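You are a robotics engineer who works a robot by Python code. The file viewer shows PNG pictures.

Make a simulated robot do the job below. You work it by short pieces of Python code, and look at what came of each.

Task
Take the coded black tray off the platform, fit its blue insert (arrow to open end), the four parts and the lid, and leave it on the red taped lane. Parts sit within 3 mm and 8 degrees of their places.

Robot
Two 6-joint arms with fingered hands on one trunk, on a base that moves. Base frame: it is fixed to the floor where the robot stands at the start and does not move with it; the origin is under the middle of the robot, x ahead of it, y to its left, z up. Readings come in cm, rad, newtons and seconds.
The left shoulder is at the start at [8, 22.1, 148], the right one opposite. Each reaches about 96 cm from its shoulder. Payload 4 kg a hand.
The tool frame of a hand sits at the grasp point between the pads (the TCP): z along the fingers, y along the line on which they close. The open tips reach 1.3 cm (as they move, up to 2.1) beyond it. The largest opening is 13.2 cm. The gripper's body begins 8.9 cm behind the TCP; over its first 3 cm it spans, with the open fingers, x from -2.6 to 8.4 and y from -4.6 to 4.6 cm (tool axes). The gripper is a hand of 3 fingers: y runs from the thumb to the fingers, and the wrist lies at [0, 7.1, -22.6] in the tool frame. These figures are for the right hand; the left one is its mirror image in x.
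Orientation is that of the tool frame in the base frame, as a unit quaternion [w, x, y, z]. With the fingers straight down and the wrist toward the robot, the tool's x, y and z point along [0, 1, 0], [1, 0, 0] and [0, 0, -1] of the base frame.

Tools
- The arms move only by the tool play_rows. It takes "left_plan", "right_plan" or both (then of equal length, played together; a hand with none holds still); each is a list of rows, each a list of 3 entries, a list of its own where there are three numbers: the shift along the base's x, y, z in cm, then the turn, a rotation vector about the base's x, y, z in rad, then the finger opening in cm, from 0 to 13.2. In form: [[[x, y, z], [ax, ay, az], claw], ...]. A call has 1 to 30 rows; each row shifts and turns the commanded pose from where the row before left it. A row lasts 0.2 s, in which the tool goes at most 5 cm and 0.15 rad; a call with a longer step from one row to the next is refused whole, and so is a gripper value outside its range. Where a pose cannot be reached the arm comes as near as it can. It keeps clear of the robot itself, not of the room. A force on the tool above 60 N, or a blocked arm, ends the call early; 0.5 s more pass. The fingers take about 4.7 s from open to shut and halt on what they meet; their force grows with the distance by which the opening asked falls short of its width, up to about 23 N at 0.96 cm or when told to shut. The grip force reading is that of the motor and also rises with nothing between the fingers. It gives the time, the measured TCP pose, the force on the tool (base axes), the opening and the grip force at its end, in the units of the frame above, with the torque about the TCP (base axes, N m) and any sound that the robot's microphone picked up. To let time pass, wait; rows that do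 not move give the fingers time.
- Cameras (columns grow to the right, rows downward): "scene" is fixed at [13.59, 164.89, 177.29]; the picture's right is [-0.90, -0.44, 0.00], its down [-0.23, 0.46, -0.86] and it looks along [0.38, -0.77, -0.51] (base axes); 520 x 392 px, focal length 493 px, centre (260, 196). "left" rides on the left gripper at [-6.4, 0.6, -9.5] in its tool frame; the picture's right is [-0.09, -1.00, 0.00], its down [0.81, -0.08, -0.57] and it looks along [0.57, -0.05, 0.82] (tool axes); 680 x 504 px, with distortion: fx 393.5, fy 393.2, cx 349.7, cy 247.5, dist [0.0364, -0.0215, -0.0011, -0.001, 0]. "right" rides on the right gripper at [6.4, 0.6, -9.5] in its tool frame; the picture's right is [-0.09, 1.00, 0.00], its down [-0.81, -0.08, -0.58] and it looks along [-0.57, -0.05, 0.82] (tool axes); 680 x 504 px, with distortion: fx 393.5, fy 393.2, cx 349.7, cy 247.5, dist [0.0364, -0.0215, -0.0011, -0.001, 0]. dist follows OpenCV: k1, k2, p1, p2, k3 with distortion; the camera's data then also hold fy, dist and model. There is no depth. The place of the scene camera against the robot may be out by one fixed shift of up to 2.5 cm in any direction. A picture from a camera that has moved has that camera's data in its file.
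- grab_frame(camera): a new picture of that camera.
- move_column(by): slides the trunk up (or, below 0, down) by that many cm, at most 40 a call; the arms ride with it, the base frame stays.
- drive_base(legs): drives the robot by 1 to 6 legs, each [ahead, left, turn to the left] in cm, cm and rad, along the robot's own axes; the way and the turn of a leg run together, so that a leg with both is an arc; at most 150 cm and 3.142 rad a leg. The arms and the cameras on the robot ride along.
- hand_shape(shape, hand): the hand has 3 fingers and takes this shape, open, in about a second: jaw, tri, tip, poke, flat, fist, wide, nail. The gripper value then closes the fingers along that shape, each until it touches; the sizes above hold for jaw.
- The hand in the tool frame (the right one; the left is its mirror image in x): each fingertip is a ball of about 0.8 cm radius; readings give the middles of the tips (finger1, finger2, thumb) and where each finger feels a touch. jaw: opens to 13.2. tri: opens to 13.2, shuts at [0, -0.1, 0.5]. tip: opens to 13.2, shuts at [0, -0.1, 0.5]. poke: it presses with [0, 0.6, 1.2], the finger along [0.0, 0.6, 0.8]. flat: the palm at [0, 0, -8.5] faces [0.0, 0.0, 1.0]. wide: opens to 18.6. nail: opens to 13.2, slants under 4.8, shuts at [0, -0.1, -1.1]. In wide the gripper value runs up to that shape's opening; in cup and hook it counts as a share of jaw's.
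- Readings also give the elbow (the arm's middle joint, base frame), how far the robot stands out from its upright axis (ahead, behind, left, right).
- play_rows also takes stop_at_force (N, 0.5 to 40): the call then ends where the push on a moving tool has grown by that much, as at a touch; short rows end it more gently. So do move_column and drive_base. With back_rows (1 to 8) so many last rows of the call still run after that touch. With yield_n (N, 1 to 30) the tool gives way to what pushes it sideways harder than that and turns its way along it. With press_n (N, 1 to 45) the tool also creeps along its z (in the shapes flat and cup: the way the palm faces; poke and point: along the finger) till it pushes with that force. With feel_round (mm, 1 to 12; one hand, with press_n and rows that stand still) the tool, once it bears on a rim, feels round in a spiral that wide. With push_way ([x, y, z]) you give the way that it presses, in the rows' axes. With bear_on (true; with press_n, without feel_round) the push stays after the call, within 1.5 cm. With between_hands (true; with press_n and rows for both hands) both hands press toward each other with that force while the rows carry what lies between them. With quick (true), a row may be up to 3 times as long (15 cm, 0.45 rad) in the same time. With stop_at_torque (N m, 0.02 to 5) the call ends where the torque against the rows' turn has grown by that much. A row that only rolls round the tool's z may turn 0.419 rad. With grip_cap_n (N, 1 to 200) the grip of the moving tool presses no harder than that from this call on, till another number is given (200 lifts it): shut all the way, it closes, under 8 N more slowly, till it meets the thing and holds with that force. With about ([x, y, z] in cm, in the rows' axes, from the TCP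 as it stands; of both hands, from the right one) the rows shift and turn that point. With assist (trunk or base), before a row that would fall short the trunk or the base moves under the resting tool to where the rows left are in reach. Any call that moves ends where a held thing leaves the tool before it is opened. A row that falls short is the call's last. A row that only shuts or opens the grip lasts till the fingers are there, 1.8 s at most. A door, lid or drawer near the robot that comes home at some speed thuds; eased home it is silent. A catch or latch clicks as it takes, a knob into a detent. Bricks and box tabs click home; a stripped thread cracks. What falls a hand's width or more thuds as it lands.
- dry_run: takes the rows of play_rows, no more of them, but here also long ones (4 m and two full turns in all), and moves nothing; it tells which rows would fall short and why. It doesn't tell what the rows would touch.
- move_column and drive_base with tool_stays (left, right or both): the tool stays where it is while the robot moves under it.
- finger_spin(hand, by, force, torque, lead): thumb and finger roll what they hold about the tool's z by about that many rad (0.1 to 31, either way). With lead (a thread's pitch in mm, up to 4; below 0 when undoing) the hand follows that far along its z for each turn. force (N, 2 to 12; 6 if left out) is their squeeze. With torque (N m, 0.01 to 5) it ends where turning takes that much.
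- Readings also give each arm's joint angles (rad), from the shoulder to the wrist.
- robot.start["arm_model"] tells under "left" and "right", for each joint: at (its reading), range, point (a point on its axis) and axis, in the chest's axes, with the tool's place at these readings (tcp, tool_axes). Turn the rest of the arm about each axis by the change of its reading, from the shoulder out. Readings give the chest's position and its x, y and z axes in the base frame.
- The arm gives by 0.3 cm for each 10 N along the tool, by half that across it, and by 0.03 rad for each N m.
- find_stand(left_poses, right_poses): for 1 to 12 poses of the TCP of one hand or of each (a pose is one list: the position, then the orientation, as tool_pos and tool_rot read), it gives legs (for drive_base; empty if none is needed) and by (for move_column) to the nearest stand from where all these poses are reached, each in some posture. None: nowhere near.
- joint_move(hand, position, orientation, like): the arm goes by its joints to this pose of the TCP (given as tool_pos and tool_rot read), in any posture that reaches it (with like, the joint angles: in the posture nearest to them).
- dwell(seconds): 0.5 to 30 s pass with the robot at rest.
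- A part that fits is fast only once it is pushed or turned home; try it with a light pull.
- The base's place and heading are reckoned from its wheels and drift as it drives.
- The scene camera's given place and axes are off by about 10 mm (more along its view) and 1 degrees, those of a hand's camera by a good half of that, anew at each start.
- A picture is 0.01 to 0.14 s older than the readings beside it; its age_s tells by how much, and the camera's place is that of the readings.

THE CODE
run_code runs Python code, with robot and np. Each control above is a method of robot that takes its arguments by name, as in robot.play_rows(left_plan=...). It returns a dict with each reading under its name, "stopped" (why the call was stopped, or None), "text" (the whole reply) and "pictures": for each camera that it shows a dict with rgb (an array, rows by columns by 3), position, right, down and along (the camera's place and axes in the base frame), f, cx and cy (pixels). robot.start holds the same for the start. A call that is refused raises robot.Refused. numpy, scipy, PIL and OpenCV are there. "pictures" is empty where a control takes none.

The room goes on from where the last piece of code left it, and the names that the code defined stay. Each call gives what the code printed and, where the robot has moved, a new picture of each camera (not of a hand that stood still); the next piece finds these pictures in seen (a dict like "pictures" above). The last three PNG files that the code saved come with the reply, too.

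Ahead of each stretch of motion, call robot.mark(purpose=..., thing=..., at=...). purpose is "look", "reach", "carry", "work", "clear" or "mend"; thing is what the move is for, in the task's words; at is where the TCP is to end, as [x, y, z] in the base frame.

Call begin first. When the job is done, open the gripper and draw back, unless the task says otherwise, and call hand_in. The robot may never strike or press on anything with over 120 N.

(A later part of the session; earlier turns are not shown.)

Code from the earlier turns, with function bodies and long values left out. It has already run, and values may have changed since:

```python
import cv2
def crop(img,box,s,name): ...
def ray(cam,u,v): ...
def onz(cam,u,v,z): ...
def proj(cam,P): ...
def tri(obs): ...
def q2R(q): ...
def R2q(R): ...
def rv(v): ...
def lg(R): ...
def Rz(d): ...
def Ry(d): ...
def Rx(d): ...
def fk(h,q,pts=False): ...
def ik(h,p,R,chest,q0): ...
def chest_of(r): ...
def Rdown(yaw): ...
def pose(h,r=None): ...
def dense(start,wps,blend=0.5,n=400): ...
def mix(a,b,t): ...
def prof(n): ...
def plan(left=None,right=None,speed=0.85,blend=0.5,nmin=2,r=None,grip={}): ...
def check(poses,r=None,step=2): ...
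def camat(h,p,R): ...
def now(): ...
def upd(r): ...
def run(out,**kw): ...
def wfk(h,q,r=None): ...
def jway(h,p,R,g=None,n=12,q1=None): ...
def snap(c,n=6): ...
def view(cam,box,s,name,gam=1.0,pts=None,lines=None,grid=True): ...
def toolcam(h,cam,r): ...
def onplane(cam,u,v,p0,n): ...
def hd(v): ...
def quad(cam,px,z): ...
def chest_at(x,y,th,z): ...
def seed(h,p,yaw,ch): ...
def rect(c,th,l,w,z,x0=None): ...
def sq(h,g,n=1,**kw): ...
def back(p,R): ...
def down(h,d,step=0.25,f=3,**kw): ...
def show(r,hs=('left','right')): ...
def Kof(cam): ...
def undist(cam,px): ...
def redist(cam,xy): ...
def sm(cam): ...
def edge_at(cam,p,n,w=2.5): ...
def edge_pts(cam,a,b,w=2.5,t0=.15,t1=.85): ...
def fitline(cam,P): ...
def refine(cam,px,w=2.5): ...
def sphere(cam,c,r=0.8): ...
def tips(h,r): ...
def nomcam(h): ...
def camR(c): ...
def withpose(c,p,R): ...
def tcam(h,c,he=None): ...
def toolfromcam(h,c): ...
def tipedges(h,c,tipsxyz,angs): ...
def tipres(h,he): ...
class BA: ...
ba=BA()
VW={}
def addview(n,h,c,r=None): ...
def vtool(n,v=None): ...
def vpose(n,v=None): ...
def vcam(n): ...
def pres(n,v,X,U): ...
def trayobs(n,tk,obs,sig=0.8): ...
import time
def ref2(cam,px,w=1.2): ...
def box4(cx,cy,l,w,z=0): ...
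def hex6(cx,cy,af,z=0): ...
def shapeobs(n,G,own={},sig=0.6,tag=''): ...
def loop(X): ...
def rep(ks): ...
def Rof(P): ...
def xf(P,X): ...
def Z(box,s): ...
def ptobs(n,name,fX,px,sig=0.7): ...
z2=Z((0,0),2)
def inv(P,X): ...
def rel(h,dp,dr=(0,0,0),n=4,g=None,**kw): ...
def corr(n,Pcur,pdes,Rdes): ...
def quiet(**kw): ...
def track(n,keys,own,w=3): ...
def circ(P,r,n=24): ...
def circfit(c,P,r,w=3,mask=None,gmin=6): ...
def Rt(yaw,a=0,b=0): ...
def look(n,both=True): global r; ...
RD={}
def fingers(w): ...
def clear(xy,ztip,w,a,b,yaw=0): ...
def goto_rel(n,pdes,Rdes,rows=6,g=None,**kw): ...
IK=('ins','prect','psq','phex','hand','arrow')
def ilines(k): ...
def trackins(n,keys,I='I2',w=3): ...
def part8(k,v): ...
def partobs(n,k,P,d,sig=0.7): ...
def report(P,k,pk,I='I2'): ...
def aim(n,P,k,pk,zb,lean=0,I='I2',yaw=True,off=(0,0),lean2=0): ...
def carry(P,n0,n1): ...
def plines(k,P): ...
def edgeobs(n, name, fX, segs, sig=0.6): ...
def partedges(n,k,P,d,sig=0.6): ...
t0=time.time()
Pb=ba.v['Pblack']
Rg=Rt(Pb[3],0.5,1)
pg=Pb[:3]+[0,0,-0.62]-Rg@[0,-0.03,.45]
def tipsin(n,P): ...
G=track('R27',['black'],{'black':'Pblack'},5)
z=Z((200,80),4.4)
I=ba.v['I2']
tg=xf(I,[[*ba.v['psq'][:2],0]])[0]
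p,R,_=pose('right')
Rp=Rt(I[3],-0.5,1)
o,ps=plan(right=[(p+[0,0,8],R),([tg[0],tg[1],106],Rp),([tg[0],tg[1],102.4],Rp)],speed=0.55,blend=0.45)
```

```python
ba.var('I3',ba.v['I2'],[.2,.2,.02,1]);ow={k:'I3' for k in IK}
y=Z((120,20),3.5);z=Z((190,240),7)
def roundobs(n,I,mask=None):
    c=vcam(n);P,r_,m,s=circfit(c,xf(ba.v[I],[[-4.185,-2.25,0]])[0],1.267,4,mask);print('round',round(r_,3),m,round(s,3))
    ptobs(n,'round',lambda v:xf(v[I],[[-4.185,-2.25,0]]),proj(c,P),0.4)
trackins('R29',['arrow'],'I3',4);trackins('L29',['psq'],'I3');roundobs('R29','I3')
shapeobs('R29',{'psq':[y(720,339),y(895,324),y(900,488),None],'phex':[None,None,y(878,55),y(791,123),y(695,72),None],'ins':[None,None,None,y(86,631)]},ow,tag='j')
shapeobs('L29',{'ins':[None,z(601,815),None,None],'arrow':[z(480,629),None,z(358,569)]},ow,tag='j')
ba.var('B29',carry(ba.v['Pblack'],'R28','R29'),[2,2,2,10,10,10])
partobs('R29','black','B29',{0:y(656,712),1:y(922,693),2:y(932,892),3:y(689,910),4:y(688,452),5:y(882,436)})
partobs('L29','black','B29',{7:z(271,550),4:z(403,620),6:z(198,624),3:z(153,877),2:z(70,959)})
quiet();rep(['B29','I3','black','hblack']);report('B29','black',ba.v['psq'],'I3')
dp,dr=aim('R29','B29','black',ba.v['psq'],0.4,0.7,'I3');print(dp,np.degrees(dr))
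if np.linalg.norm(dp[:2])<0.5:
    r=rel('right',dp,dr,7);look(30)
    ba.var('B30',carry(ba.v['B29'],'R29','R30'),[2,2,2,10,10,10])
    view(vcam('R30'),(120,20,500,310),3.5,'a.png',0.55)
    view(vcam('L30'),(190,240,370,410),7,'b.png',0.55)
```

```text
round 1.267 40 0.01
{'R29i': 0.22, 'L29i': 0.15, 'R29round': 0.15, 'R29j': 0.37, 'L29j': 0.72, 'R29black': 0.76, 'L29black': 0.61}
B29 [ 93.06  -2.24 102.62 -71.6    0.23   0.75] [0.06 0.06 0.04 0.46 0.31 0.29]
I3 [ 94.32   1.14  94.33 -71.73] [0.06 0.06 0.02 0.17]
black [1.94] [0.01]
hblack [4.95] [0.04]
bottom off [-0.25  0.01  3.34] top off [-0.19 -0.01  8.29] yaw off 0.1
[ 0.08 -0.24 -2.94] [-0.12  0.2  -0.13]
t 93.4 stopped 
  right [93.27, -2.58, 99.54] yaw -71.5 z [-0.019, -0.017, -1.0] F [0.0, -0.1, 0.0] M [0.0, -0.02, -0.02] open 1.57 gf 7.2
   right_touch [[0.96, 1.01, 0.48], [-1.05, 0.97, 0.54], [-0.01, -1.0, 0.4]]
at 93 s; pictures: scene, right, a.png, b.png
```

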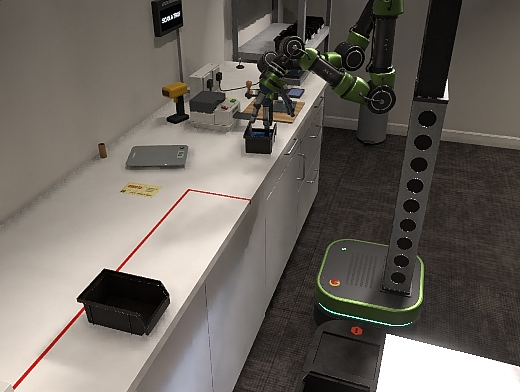

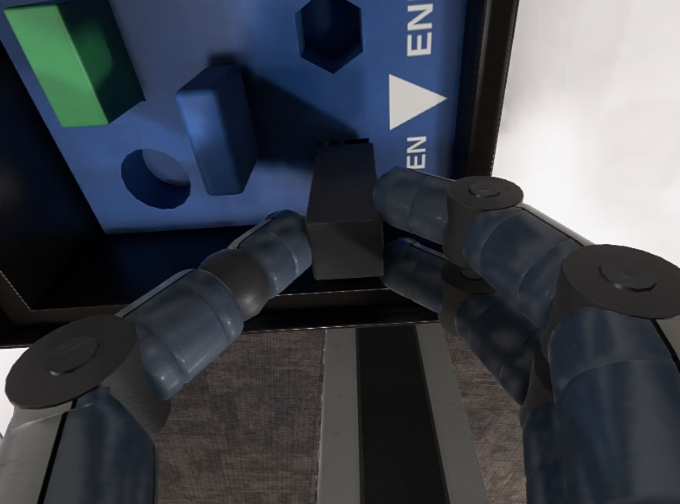

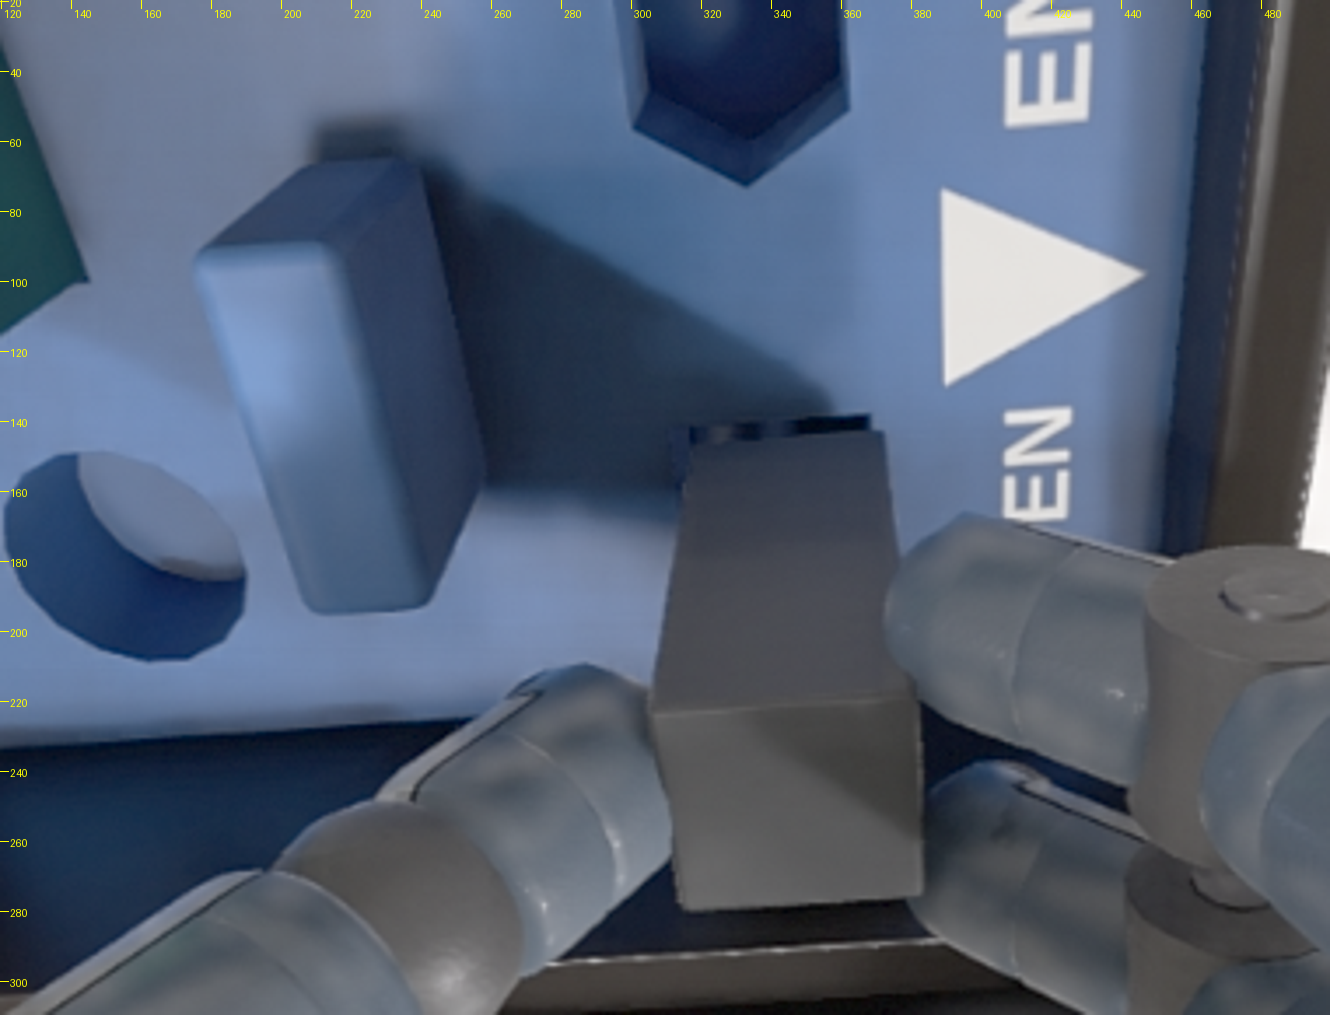

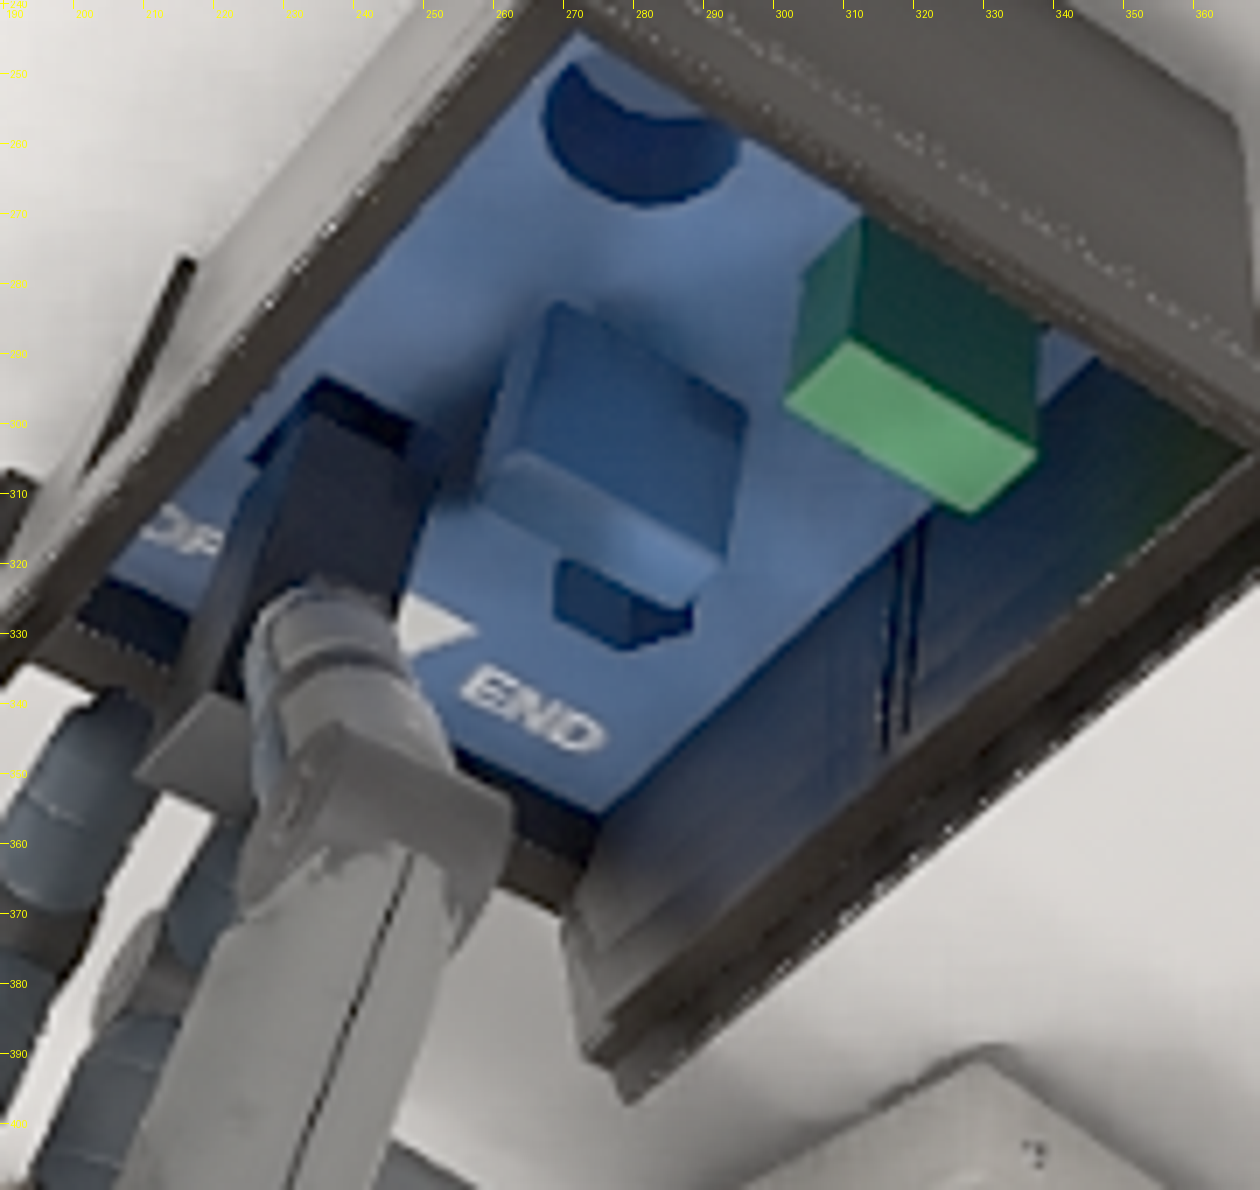

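```python
trackins('R30',['arrow'],'I3',4);roundobs('R30','I3')
shapeobs('R30',{'psq':[None,y(871,413),None,None],'phex':[None,None,y(850,109),y(747,188),y(632,128),None]},ow,tag='j')
shapeobs('L30',{'ins':[None,z(601,815),None,None],'arrow':[z(480,629),None,None],'psq':[None,None,z(246,459),z(323,374)]},ow,tag='j')
partobs('R30','black','B30',{0:y(649,711),1:y(918,697),2:y(924,896),3:y(680,912),4:y(691,444),5:y(884,430)})
partobs('L30','black','B30',{7:z(313,413),6:z(243,494),3:z(214,692),2:z(133,775)})
quiet();rep(['B30','dR30']);report('B30','black',ba.v['psq'],'I3')
for n in (22,23,24,26,27,29,30): print(n,vtool('R%d'%n)[0],np.round(vtool('R%d'%n)[1][:,2],4).tolist(),RD[n]['right_joint angles'],RD[n]['chest position'])
```

```text
round 1.274 40 0.01
{'L29black': 0.64, 'R30i': 0.3, 'R30round': 0.08, 'R30j': 0.36, 'L30j': 0.39, 'R30black': 0.64, 'L30black': 0.39}
B30 [ 93.24  -2.55  99.77 -72.04   0.55  -0.33] [0.05 0.05 0.04 0.47 0.31 0.27]
dR30 [-0.   -0.01 -0.02 -0.02 -0.02 -0.02] [0.04 0.04 0.04 0.15 0.15 0.13]
bottom off [0.18 0.1  0.49] top off [0.16 0.05 5.44] yaw off -0.3
22 [ 95.12   5.93 103.39] [0.0372, 0.0113, -0.9992] [-0.698, 0.527, 0.0, 1.173, 0.592, -1.321, 2.044] [48.12, -22.88, 155.95]
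23 [95.1   5.69 99.01] [0.0197, 0.0519, -0.9985] [-0.681, 0.513, 0.0, 1.056, 0.663, -1.21, 1.937] [48.12, -22.88, 155.95]
24 [95.24  5.72 97.6 ] [0.015, 0.0569, -0.9983] [-0.677, 0.52, 0.0, 1.004, 0.682, -1.169, 1.911] [48.12, -22.88, 155.95]
26 [111.34 -25.72 100.3 ] [-0.0203, -0.0121, -0.9997] [-0.056, 0.531, 0.0, 1.077, 0.686, -1.758, 1.438] [48.24, -23.09, 156.02]
27 [111.33 -25.74  97.32] [-0.0196, -0.0008, -0.9998] [-0.051, 0.543, 0.0, 0.967, 0.684, -1.688, 1.363] [48.23, -23.08, 156.02]
29 [ 93.07  -2.25 102.41] [-0.0115, -0.011, -0.9999] [-0.613, 0.337, 0.0, 1.438, 0.623, -1.468, 2.051] [48.13, -22.91, 155.91]
30 [93.25 -2.61 99.54] [-0.0197, -0.0168, -0.9997] [-0.604, 0.337, 0.0, 1.354, 0.634, -1.414, 2.0] [48.13, -22.91, 155.91]
at 93 s; pictures: none, as the robot has not moved
```

```python
def off(P,k,pk,I):
    v=ba.v;return inv(v[I],xf(v[P],[[0,0,-v['h'+k][0]]]))[0]-[*pk[:2],0]
e=off('B30','black',ba.v['psq'],'I3')
r=rel('right',Rof(ba.v['I3'])@np.array([-e[0]*.9,-e[1]*.9,-0.3]),n=3);look(31)
ba.var('B31',carry(ba.v['B30'],'R30','R31'),[2,2,2,10,10,10])
view(vcam('R31'),(270,30,470,290),4.5,'a.png',0.5)
view(vcam('L31'),(190,270,300,370),11,'b.png',0.45)
```

```text
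t 94.3 stopped 
  right [93.01, -2.54, 99.19] yaw -71.5 z [-0.019, -0.017, -1.0] F [-0.6, 0.2, -0.7] M [0.0, 0.0, -0.03] open 1.57 gf 6.8
   right_touch [[0.98, 0.93, 0.52], [-0.92, 0.93, 0.51], [0.05, -1.01, 0.43]]
at 94 s; pictures: scene, right, a.png, b.png
```

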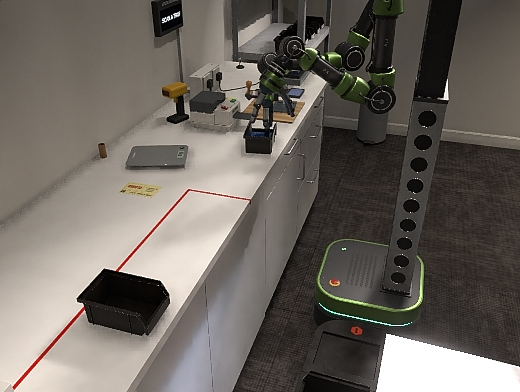

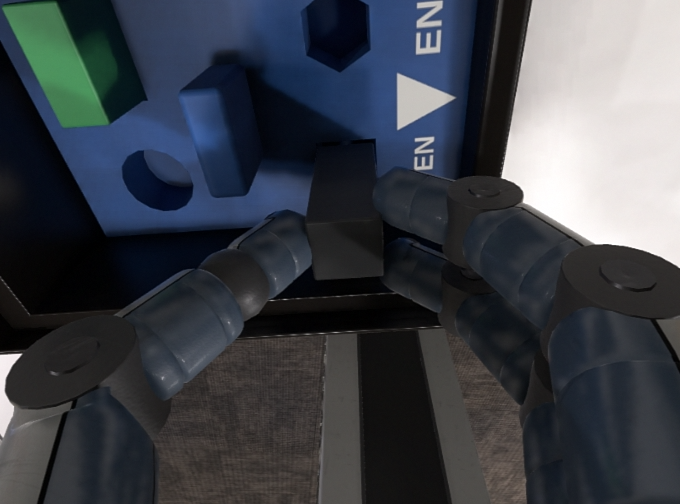

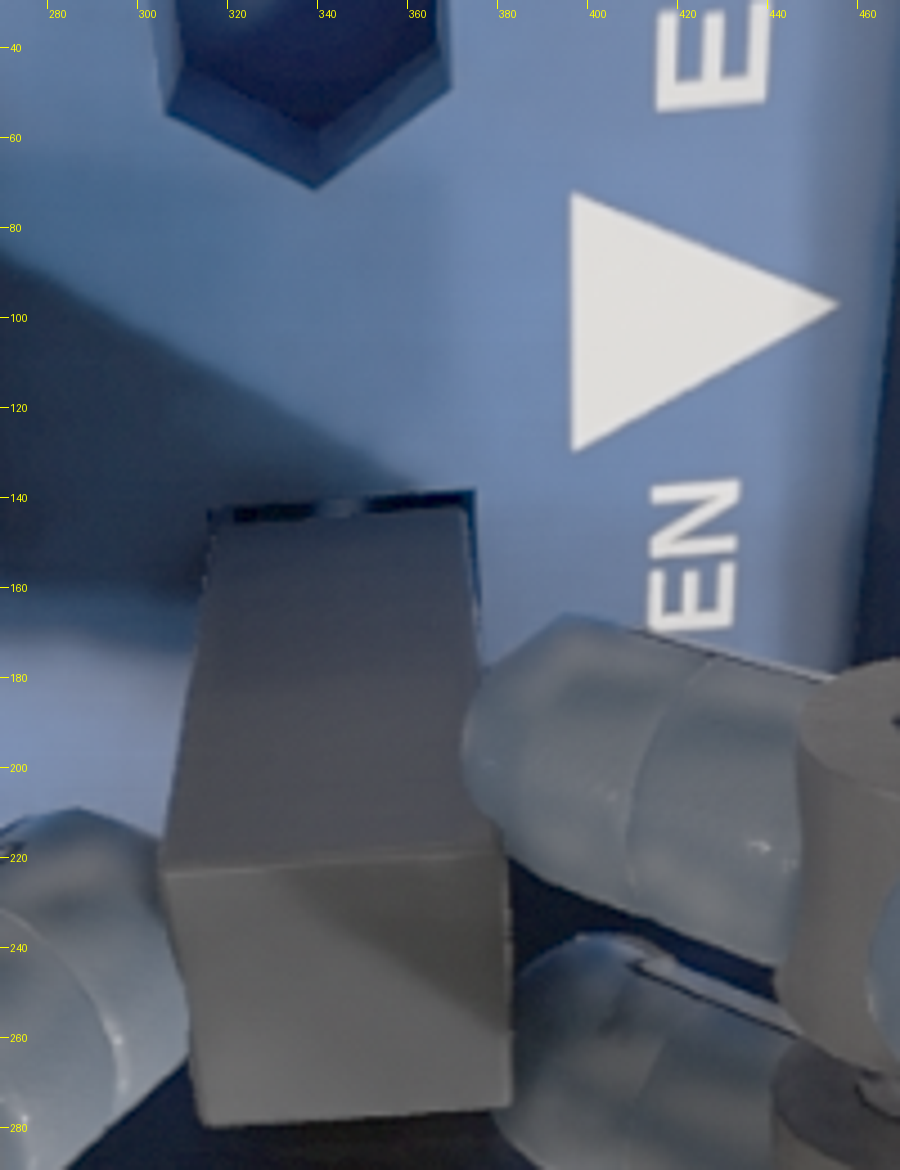

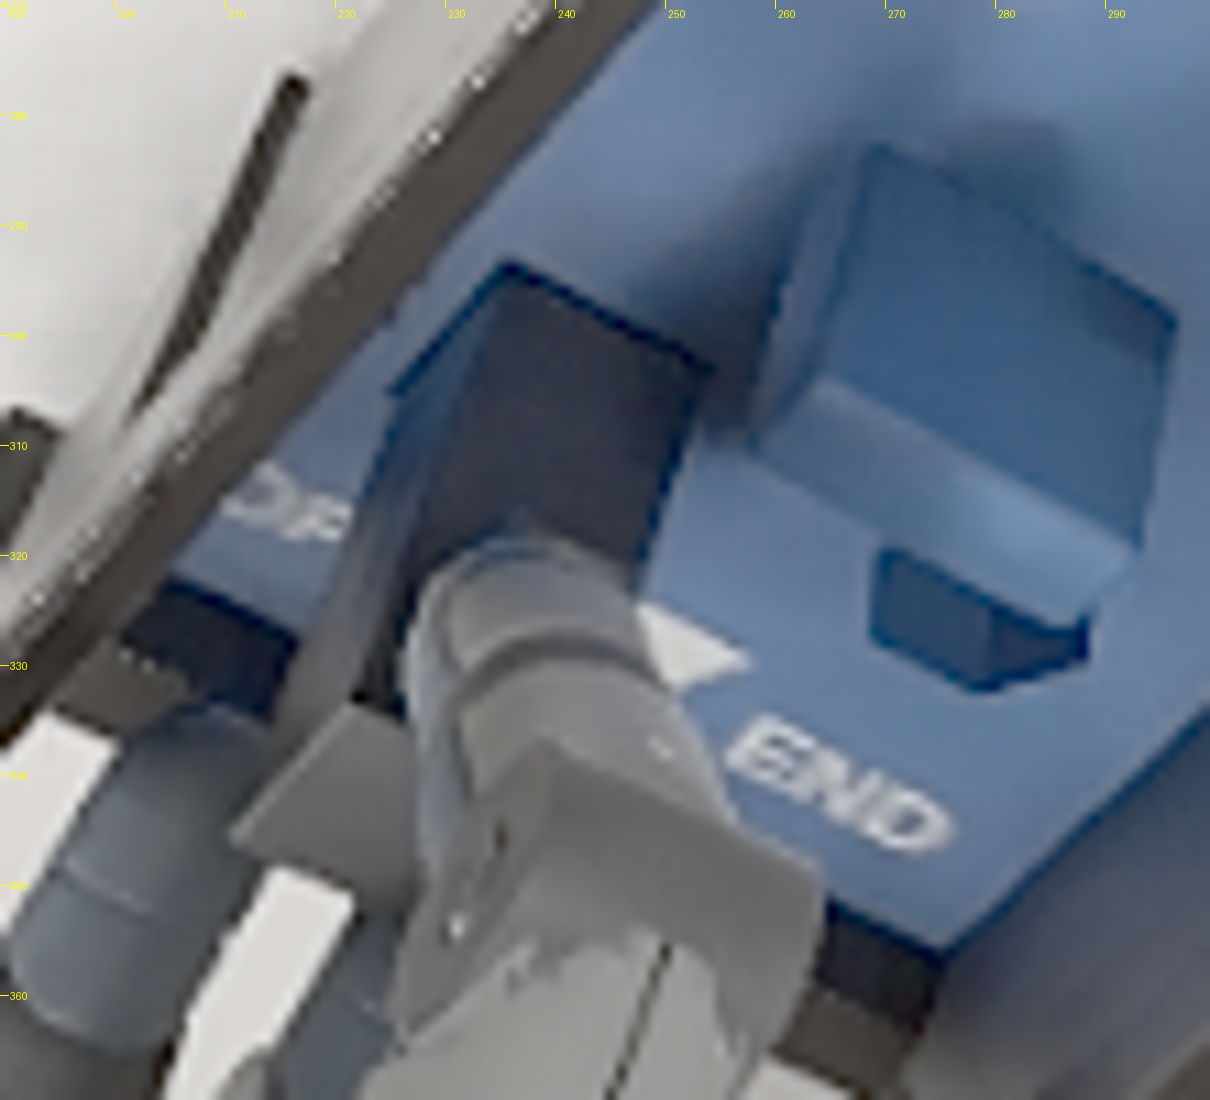

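```python
r=down('right',2.35,0.22,2.5);look(32)
view(vcam('R32'),(80,20,520,330),3,'a.png',0.5)
view(vcam('L32'),(190,240,370,410),7,'b.png',0.5)
```

```text
t 97.4 stopped stopped in row 11 (right hand): the force on the tool changed by as much as was asked; the commanded pose now 
  right [93.15, -2.41, 97.07] yaw -71.5 z [-0.019, -0.017, -1.0] F [-0.6, -0.9, 0.5] M [-0.03, 0.01, -0.02] open 1.57 gf 6.7
   right_touch [[0.94, 0.99, 0.47], [-0.98, 0.95, 0.51], [-0.01, -0.94, 0.42]]
at 97 s; pictures: scene, right, a.png, b.png
```

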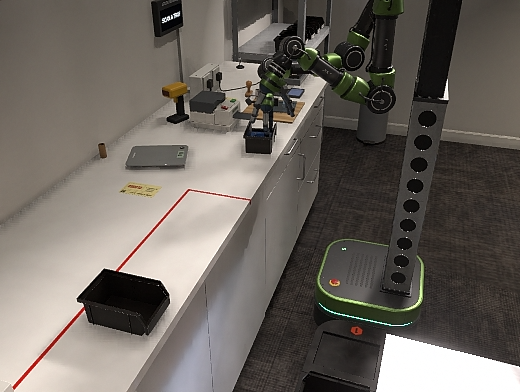

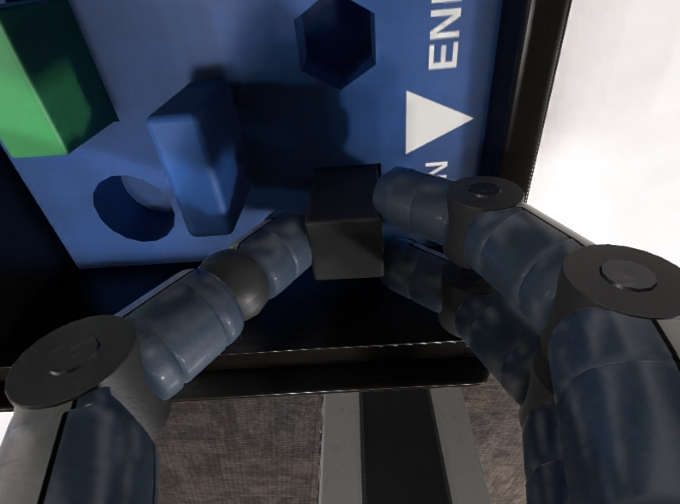

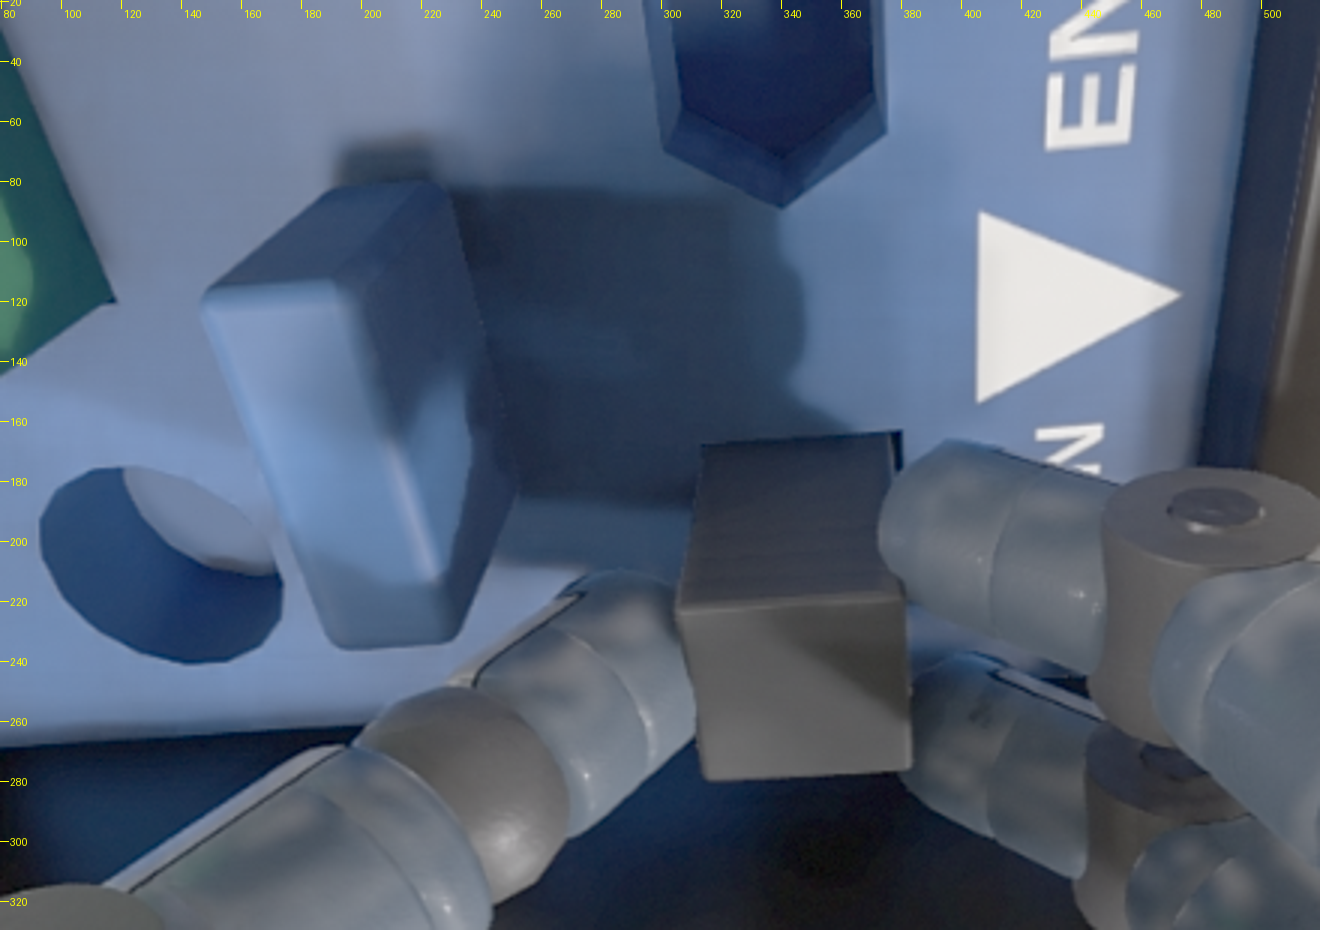

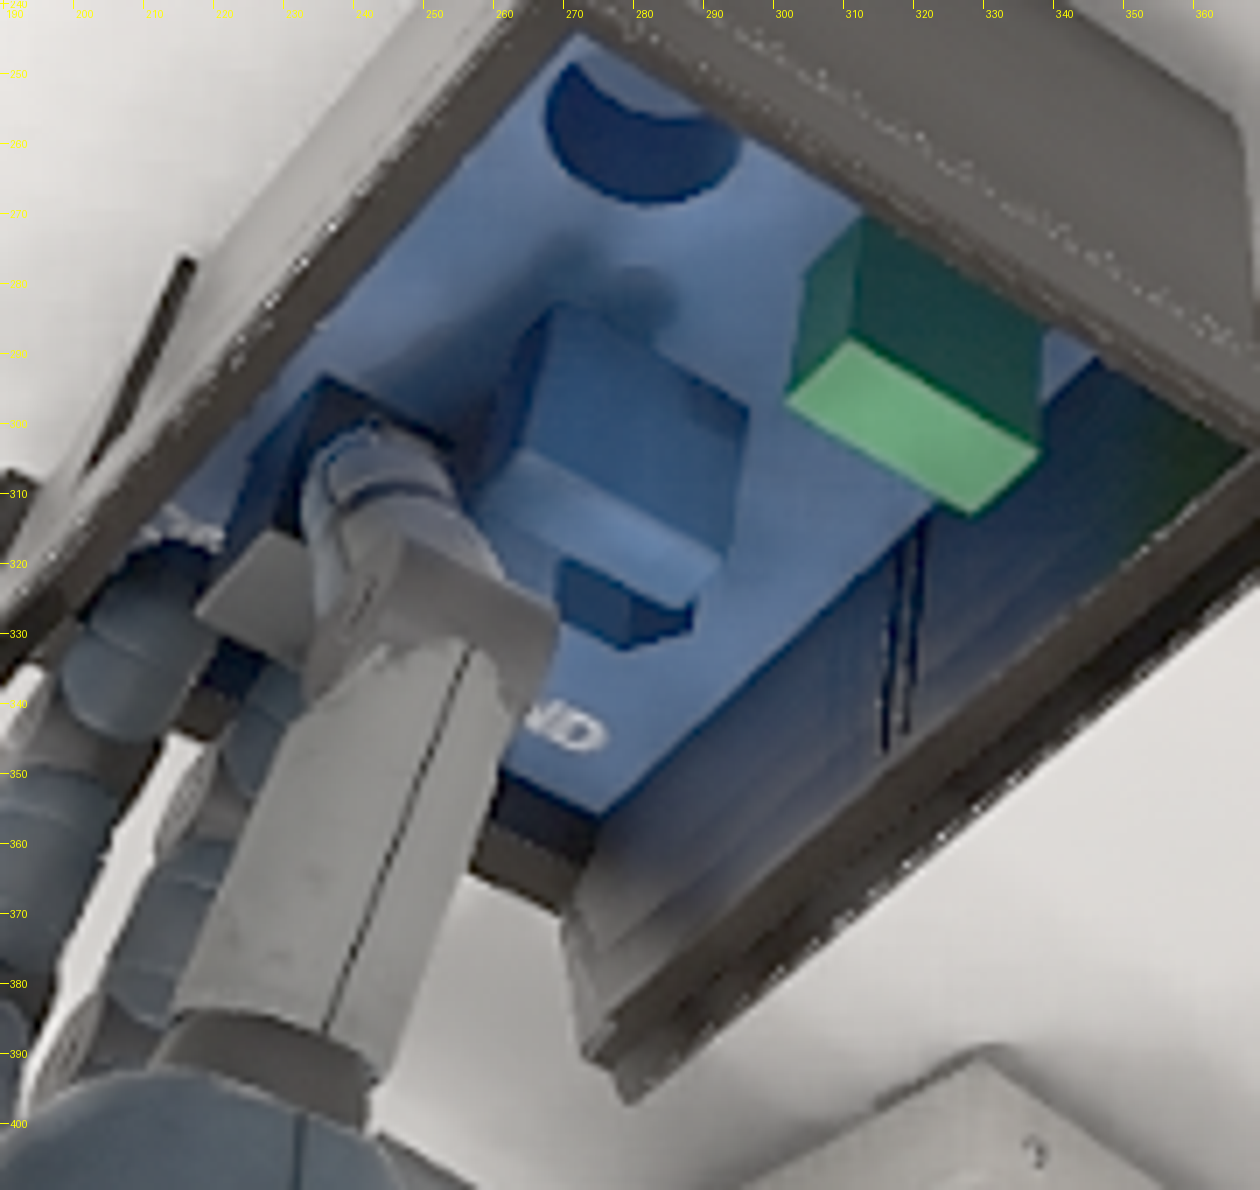

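```python
robot.mark(purpose='clear',thing='black square part',at=[93.1,-2.4,103])
r=sq('right',2.3,1)
Pb=ba.v['Pbrass'];Rb=Rt(Pb[3]-60,0.5,-1);p,R,_=pose('right')
o,ps=plan(right=[(p+[0,0,7],R,2.3),([Pb[0],Pb[1],105],Rb,3.2),([Pb[0],Pb[1],100.4],Rb,3.2)],speed=0.6,blend=0.45);check(ps)
d=robot.dry_run(**o)['text'];print(d)
robot.mark(purpose='reach',thing='brass hexagon part',at=[Pb[0],Pb[1],97.3])
if d.startswith('every') and r['right_grasp_force']<1:
    r=run(o);look(33)
    ba.var('hbrass',[4.9],[.4])
    view(vcam('R33'),(180,0,480,280),4.4,'a.png',0.9,lines=plines('brass','Pbrass')[:1]+[circ(ba.v['Psteel'],1.19)])
    view(vcam('L33'),(160,190,400,410),5.5,'b.png',0.6)
```

```text
t 98.6 stopped 
  right [93.03, -2.45, 97.06] yaw -71.4 z [-0.019, -0.017, -1.0] F [-0.8, -1.2, -0.1] M [0.02, -0.04, 0.03] open 2.11 gf 0.0
   left_mean force [-0.03, -0.21, 0.14]
   right_mean force [0.18, -0.39, 0.71]
   right_touch [None, None, [0.75, -3.03, -0.34]]
  tips [[1.26, 1.88, 0.54], [-1.19, 1.9, 0.64], [0.0, -2.02, 0.41]]
right 23 rows; margins 0.66 0.60 0.50 0.48 0.48 0.48 0.48 0.49 0.51 0.54 0.59 0.68 0.70 q [ 0.29  0.33  0.    1.39  0.58 -1.31  2.12]
every row is in reach
right fingertips at the last pose, as now bent (base frame): [[113.2, -47.3, 99.8], [111.4, -45.7, 99.7], [114.9, -43.6, 99.9]]
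t 104.3 stopped 
  right [113.67, -45.07, 100.33] yaw -131.8 z [0.02, -0.01, -1.0] F [-0.6, -1.0, 0.1] M [0.0, -0.01, 0.03] open 2.99 gf 0.1
at 104 s; pictures: scene, right, a.png, b.png
```

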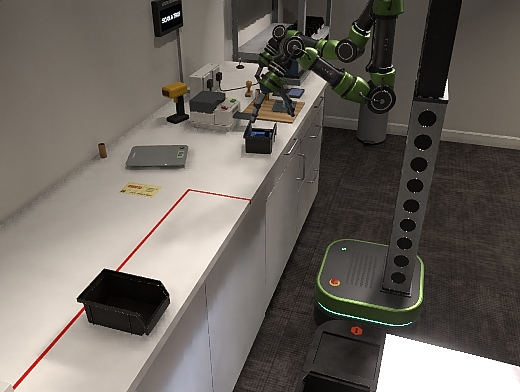

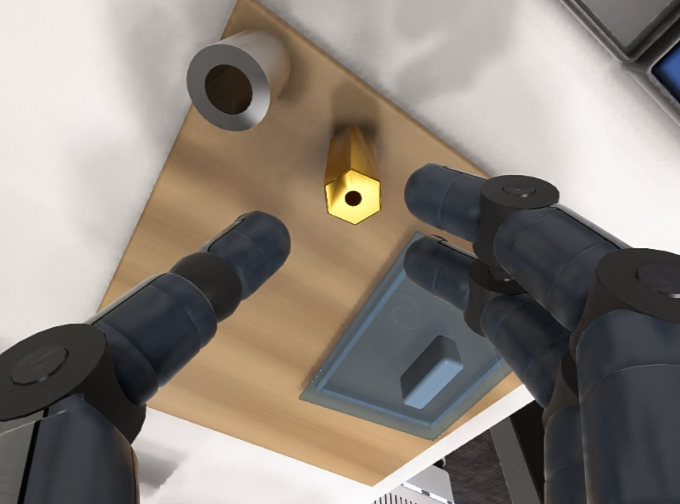

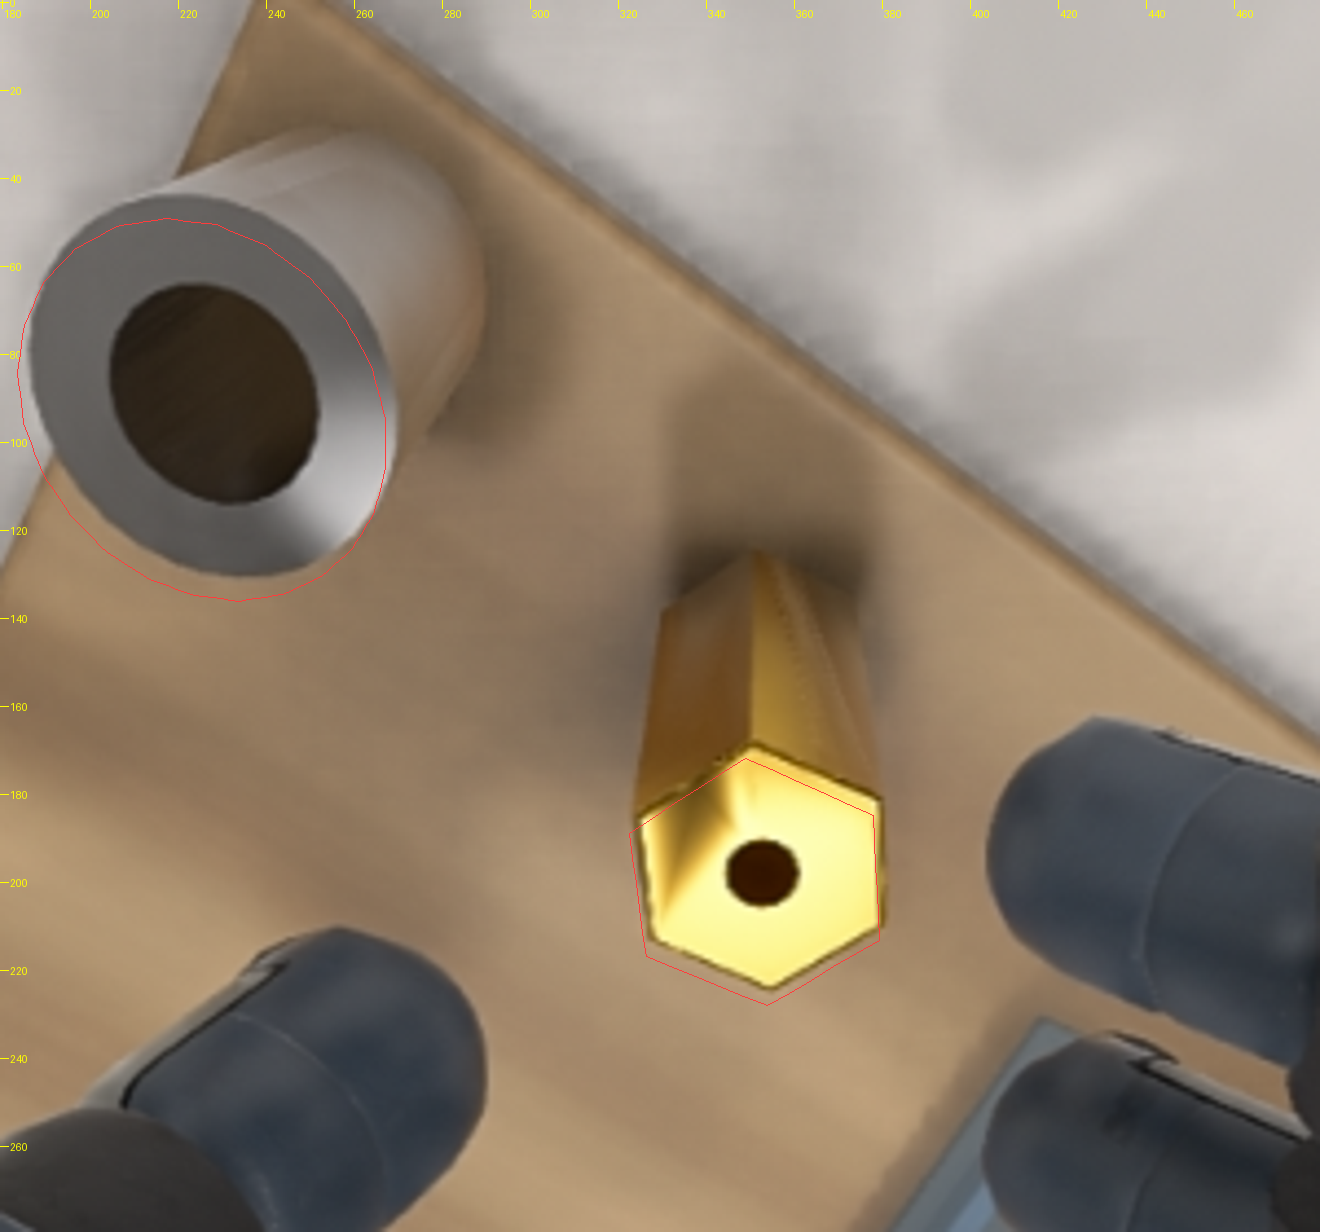

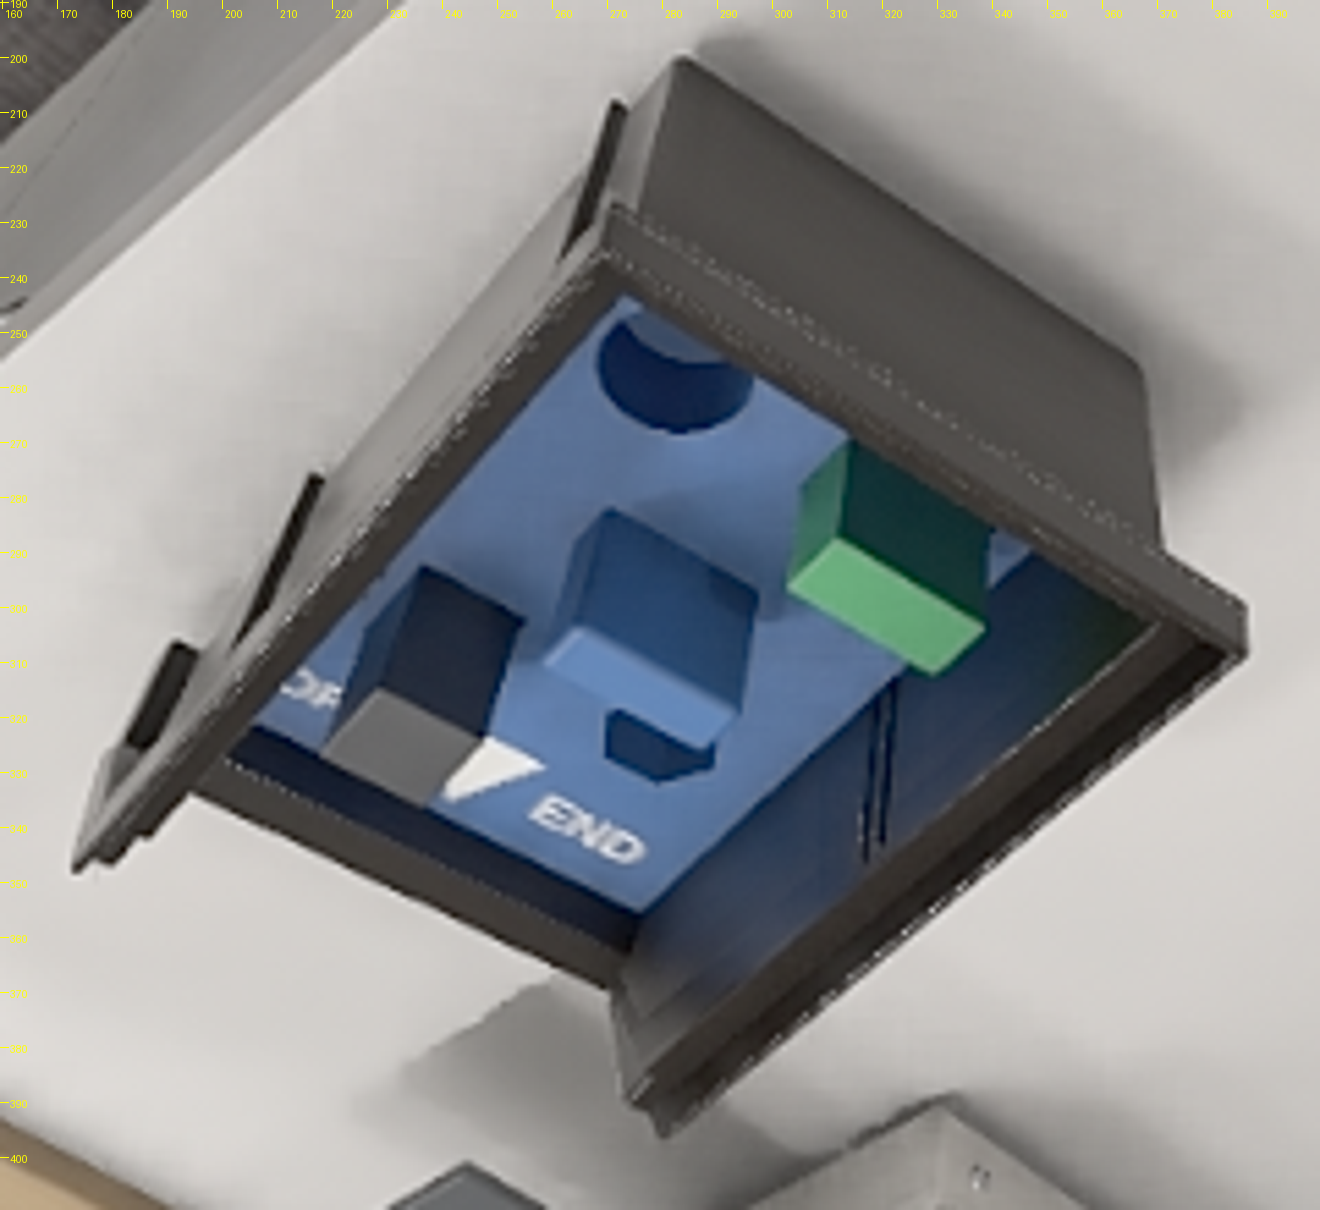

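```python
z=Z((180,0),4.4)
ba.terms=[t for t in ba.terms if t[0]!='ztop']
partobs('R33','brass','Pbrass',{1:z(752,741),2:z(882,798),3:z(886,924),4:z(772,992),5:z(650,940),6:z(635,817),7:z(757,546),6+1:z(757,546)} if False else {1:z(752,741),2:z(882,798),3:z(886,924),4:z(772,992),5:z(650,940),0:z(635,817),7:z(757,546),6:z(662,611)})
partobs('R10','brass','Pbrass',{1:(634.3,143.7),2:(632,167.3),5:(585,158.5)},1.0)
shapeobs('R33',{'lid':[(299,399),None,None,(434,441)]},sig=1.0)
ba.var('steel',[1.19,0.67],[.2,.2]);ba.var('hsteel',[4.8],[.5])
def circobs(n,name,P,frz,px,sig=0.6):
    U=np.c_[undist(VW[n][1],px),np.ones(len(px))]
    def f(v):
        p,R=vpose(n,v);Ro=Rof(v[P]);o=(p-v[P][:3])@Ro;D=U@R.T@Ro;r_,zz=frz(v);t=(zz-o[2])/D[:,2];X=o+D*t[:,None]
        return (np.linalg.norm(X[:,:2],axis=1)-r_)*393/t/sig
    ba.terms.append((n+name,f))
def silobs(n,P,px,sig=0.6):
    U=np.c_[undist(VW[n][1],px),np.ones(len(px))]
    def f(v):
        p,R=vpose(n,v);Ro=Rof(v[P]);o=(p-v[P][:3])@Ro;D=U@R.T@Ro
        d=np.abs(o[0]*D[:,1]-o[1]*D[:,0])/np.linalg.norm(D[:,:2],axis=1);return (d-v['steel'][0])*393/(np.linalg.norm(o)+1.5)/sig
    ba.terms.append((n+'sil',f))
def ellpts(cam,px,w=2,n=12,gmin=6):
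    (cx,cy),(a,b),an=cv2.fitEllipse(np.array(px,np.float32));Rr=Rz(an)[:2,:2];E=[]
    for t in np.linspace(0,2*np.pi,n,endpoint=False):
        s=np.array([cx,cy])+Rr@[a/2*np.cos(t),b/2*np.sin(t)];nn=Rr@[np.cos(t)/a,np.sin(t)/b];e,g=edge_at(cam,s,nn/np.linalg.norm(nn),w)
        if g>gmin: E.append(e)
    return E
OUT=lambda v:(v['steel'][0],0);INN=lambda v:(v['steel'][1],0);BOT=lambda v:(v['steel'][0],-v['hsteel'][0])
c=VW['R33'][1]
circobs('R33','o','Psteel',OUT,ellpts(c,[z(30,345),z(170,194),z(397,420),z(245,577),z(90,515),z(320,255)]))
circobs('R33','i','Psteel',INN,ellpts(c,[z(110,375),z(195,283),z(319,415),z(232,504),z(150,470),z(285,325)]))
circobs('R33','b','Psteel',BOT,[z(345,128),z(420,156),z(468,215)],1.5)
circobs('R10','o','Psteel',OUT,[z2(1258,68),z2(1310,124),z2(1275,10),z2(1272,108)],1.0)
y=Z((170,0),3.4);circobs('R7','o','Psteel',OUT,[y(1132,52),y(1197,117),y(1148,97),y(1262,90)],1.0)
quiet();rep(['Pbrass','brass','hbrass','Psteel','steel','hsteel','heright','Plid'])
Pb=ba.v['Pbrass'];Rg=Rt(Pb[3]-60,0.5,-1);pg=Pb[:3]+[0,0,-0.65]-Rg@[0,0.08,.47]
r=goto_rel('R33',pg,Rg,6,2.7);look(34,False)
G=track('R34',['brass'],{'brass':'Pbrass'},5);shapeobs('R34',G,sig=1.5)
quiet(free=['dR34']);ba.var('Pbr',ba.v['Pbrass']-[0,0,0,60],[1,1,1,1]);tipsin(34,'Pbr')
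view(vcam('R34'),(200,80,500,340),4.4,'a.png',0.8,lines=plines('brass','Pbrass')[:1])
```

```text
{'R10brass': 1.52, 'R33': 0.47, 'R33o': 0.19, 'R33i': 0.24, 'R33b': 0.26, 'R10o': 1.85, 'R7o': 0.94}
Pbrass [113.51 -45.15  97.38 -71.47] [0.05 0.04 0.07 0.44]
brass [1.85] [0.02]
hbrass [4.76] [0.09]
Psteel [118.48 -45.05  97.16   0.  ] [0.05 0.05 0.07 1.  ]
steel [1.2  0.69] [0.01 0.01]
hsteel [4.6] [0.2]
heright [-0.27 -0.06  0.58  0.23  0.34 -1.51] [0.03 0.03 0.03 0.13 0.14 0.19]
Plid [101.61 -39.16  93.4  -73.36] [0.05 0.04 0.05 0.15]
t 105.8 stopped 
  right [113.45, -45.04, 97.27] yaw -131.8 z [0.014, -0.003, -1.0] F [0.7, -0.1, -0.5] M [0.0, -0.02, -0.03] open 2.86 gf 0.0
{'R33': 0.47, 'R33o': 0.19, 'R33i': 0.24, 'R33b': 0.26, 'R10o': 1.85, 'R7o': 0.94, 'R34': 0.89}
tips in part [[2.02, 1.14, -0.69], [2.05, -1.32, -0.66], [-2.36, -0.13, -0.58]]
at 106 s; pictures: scene, right, a.png
```

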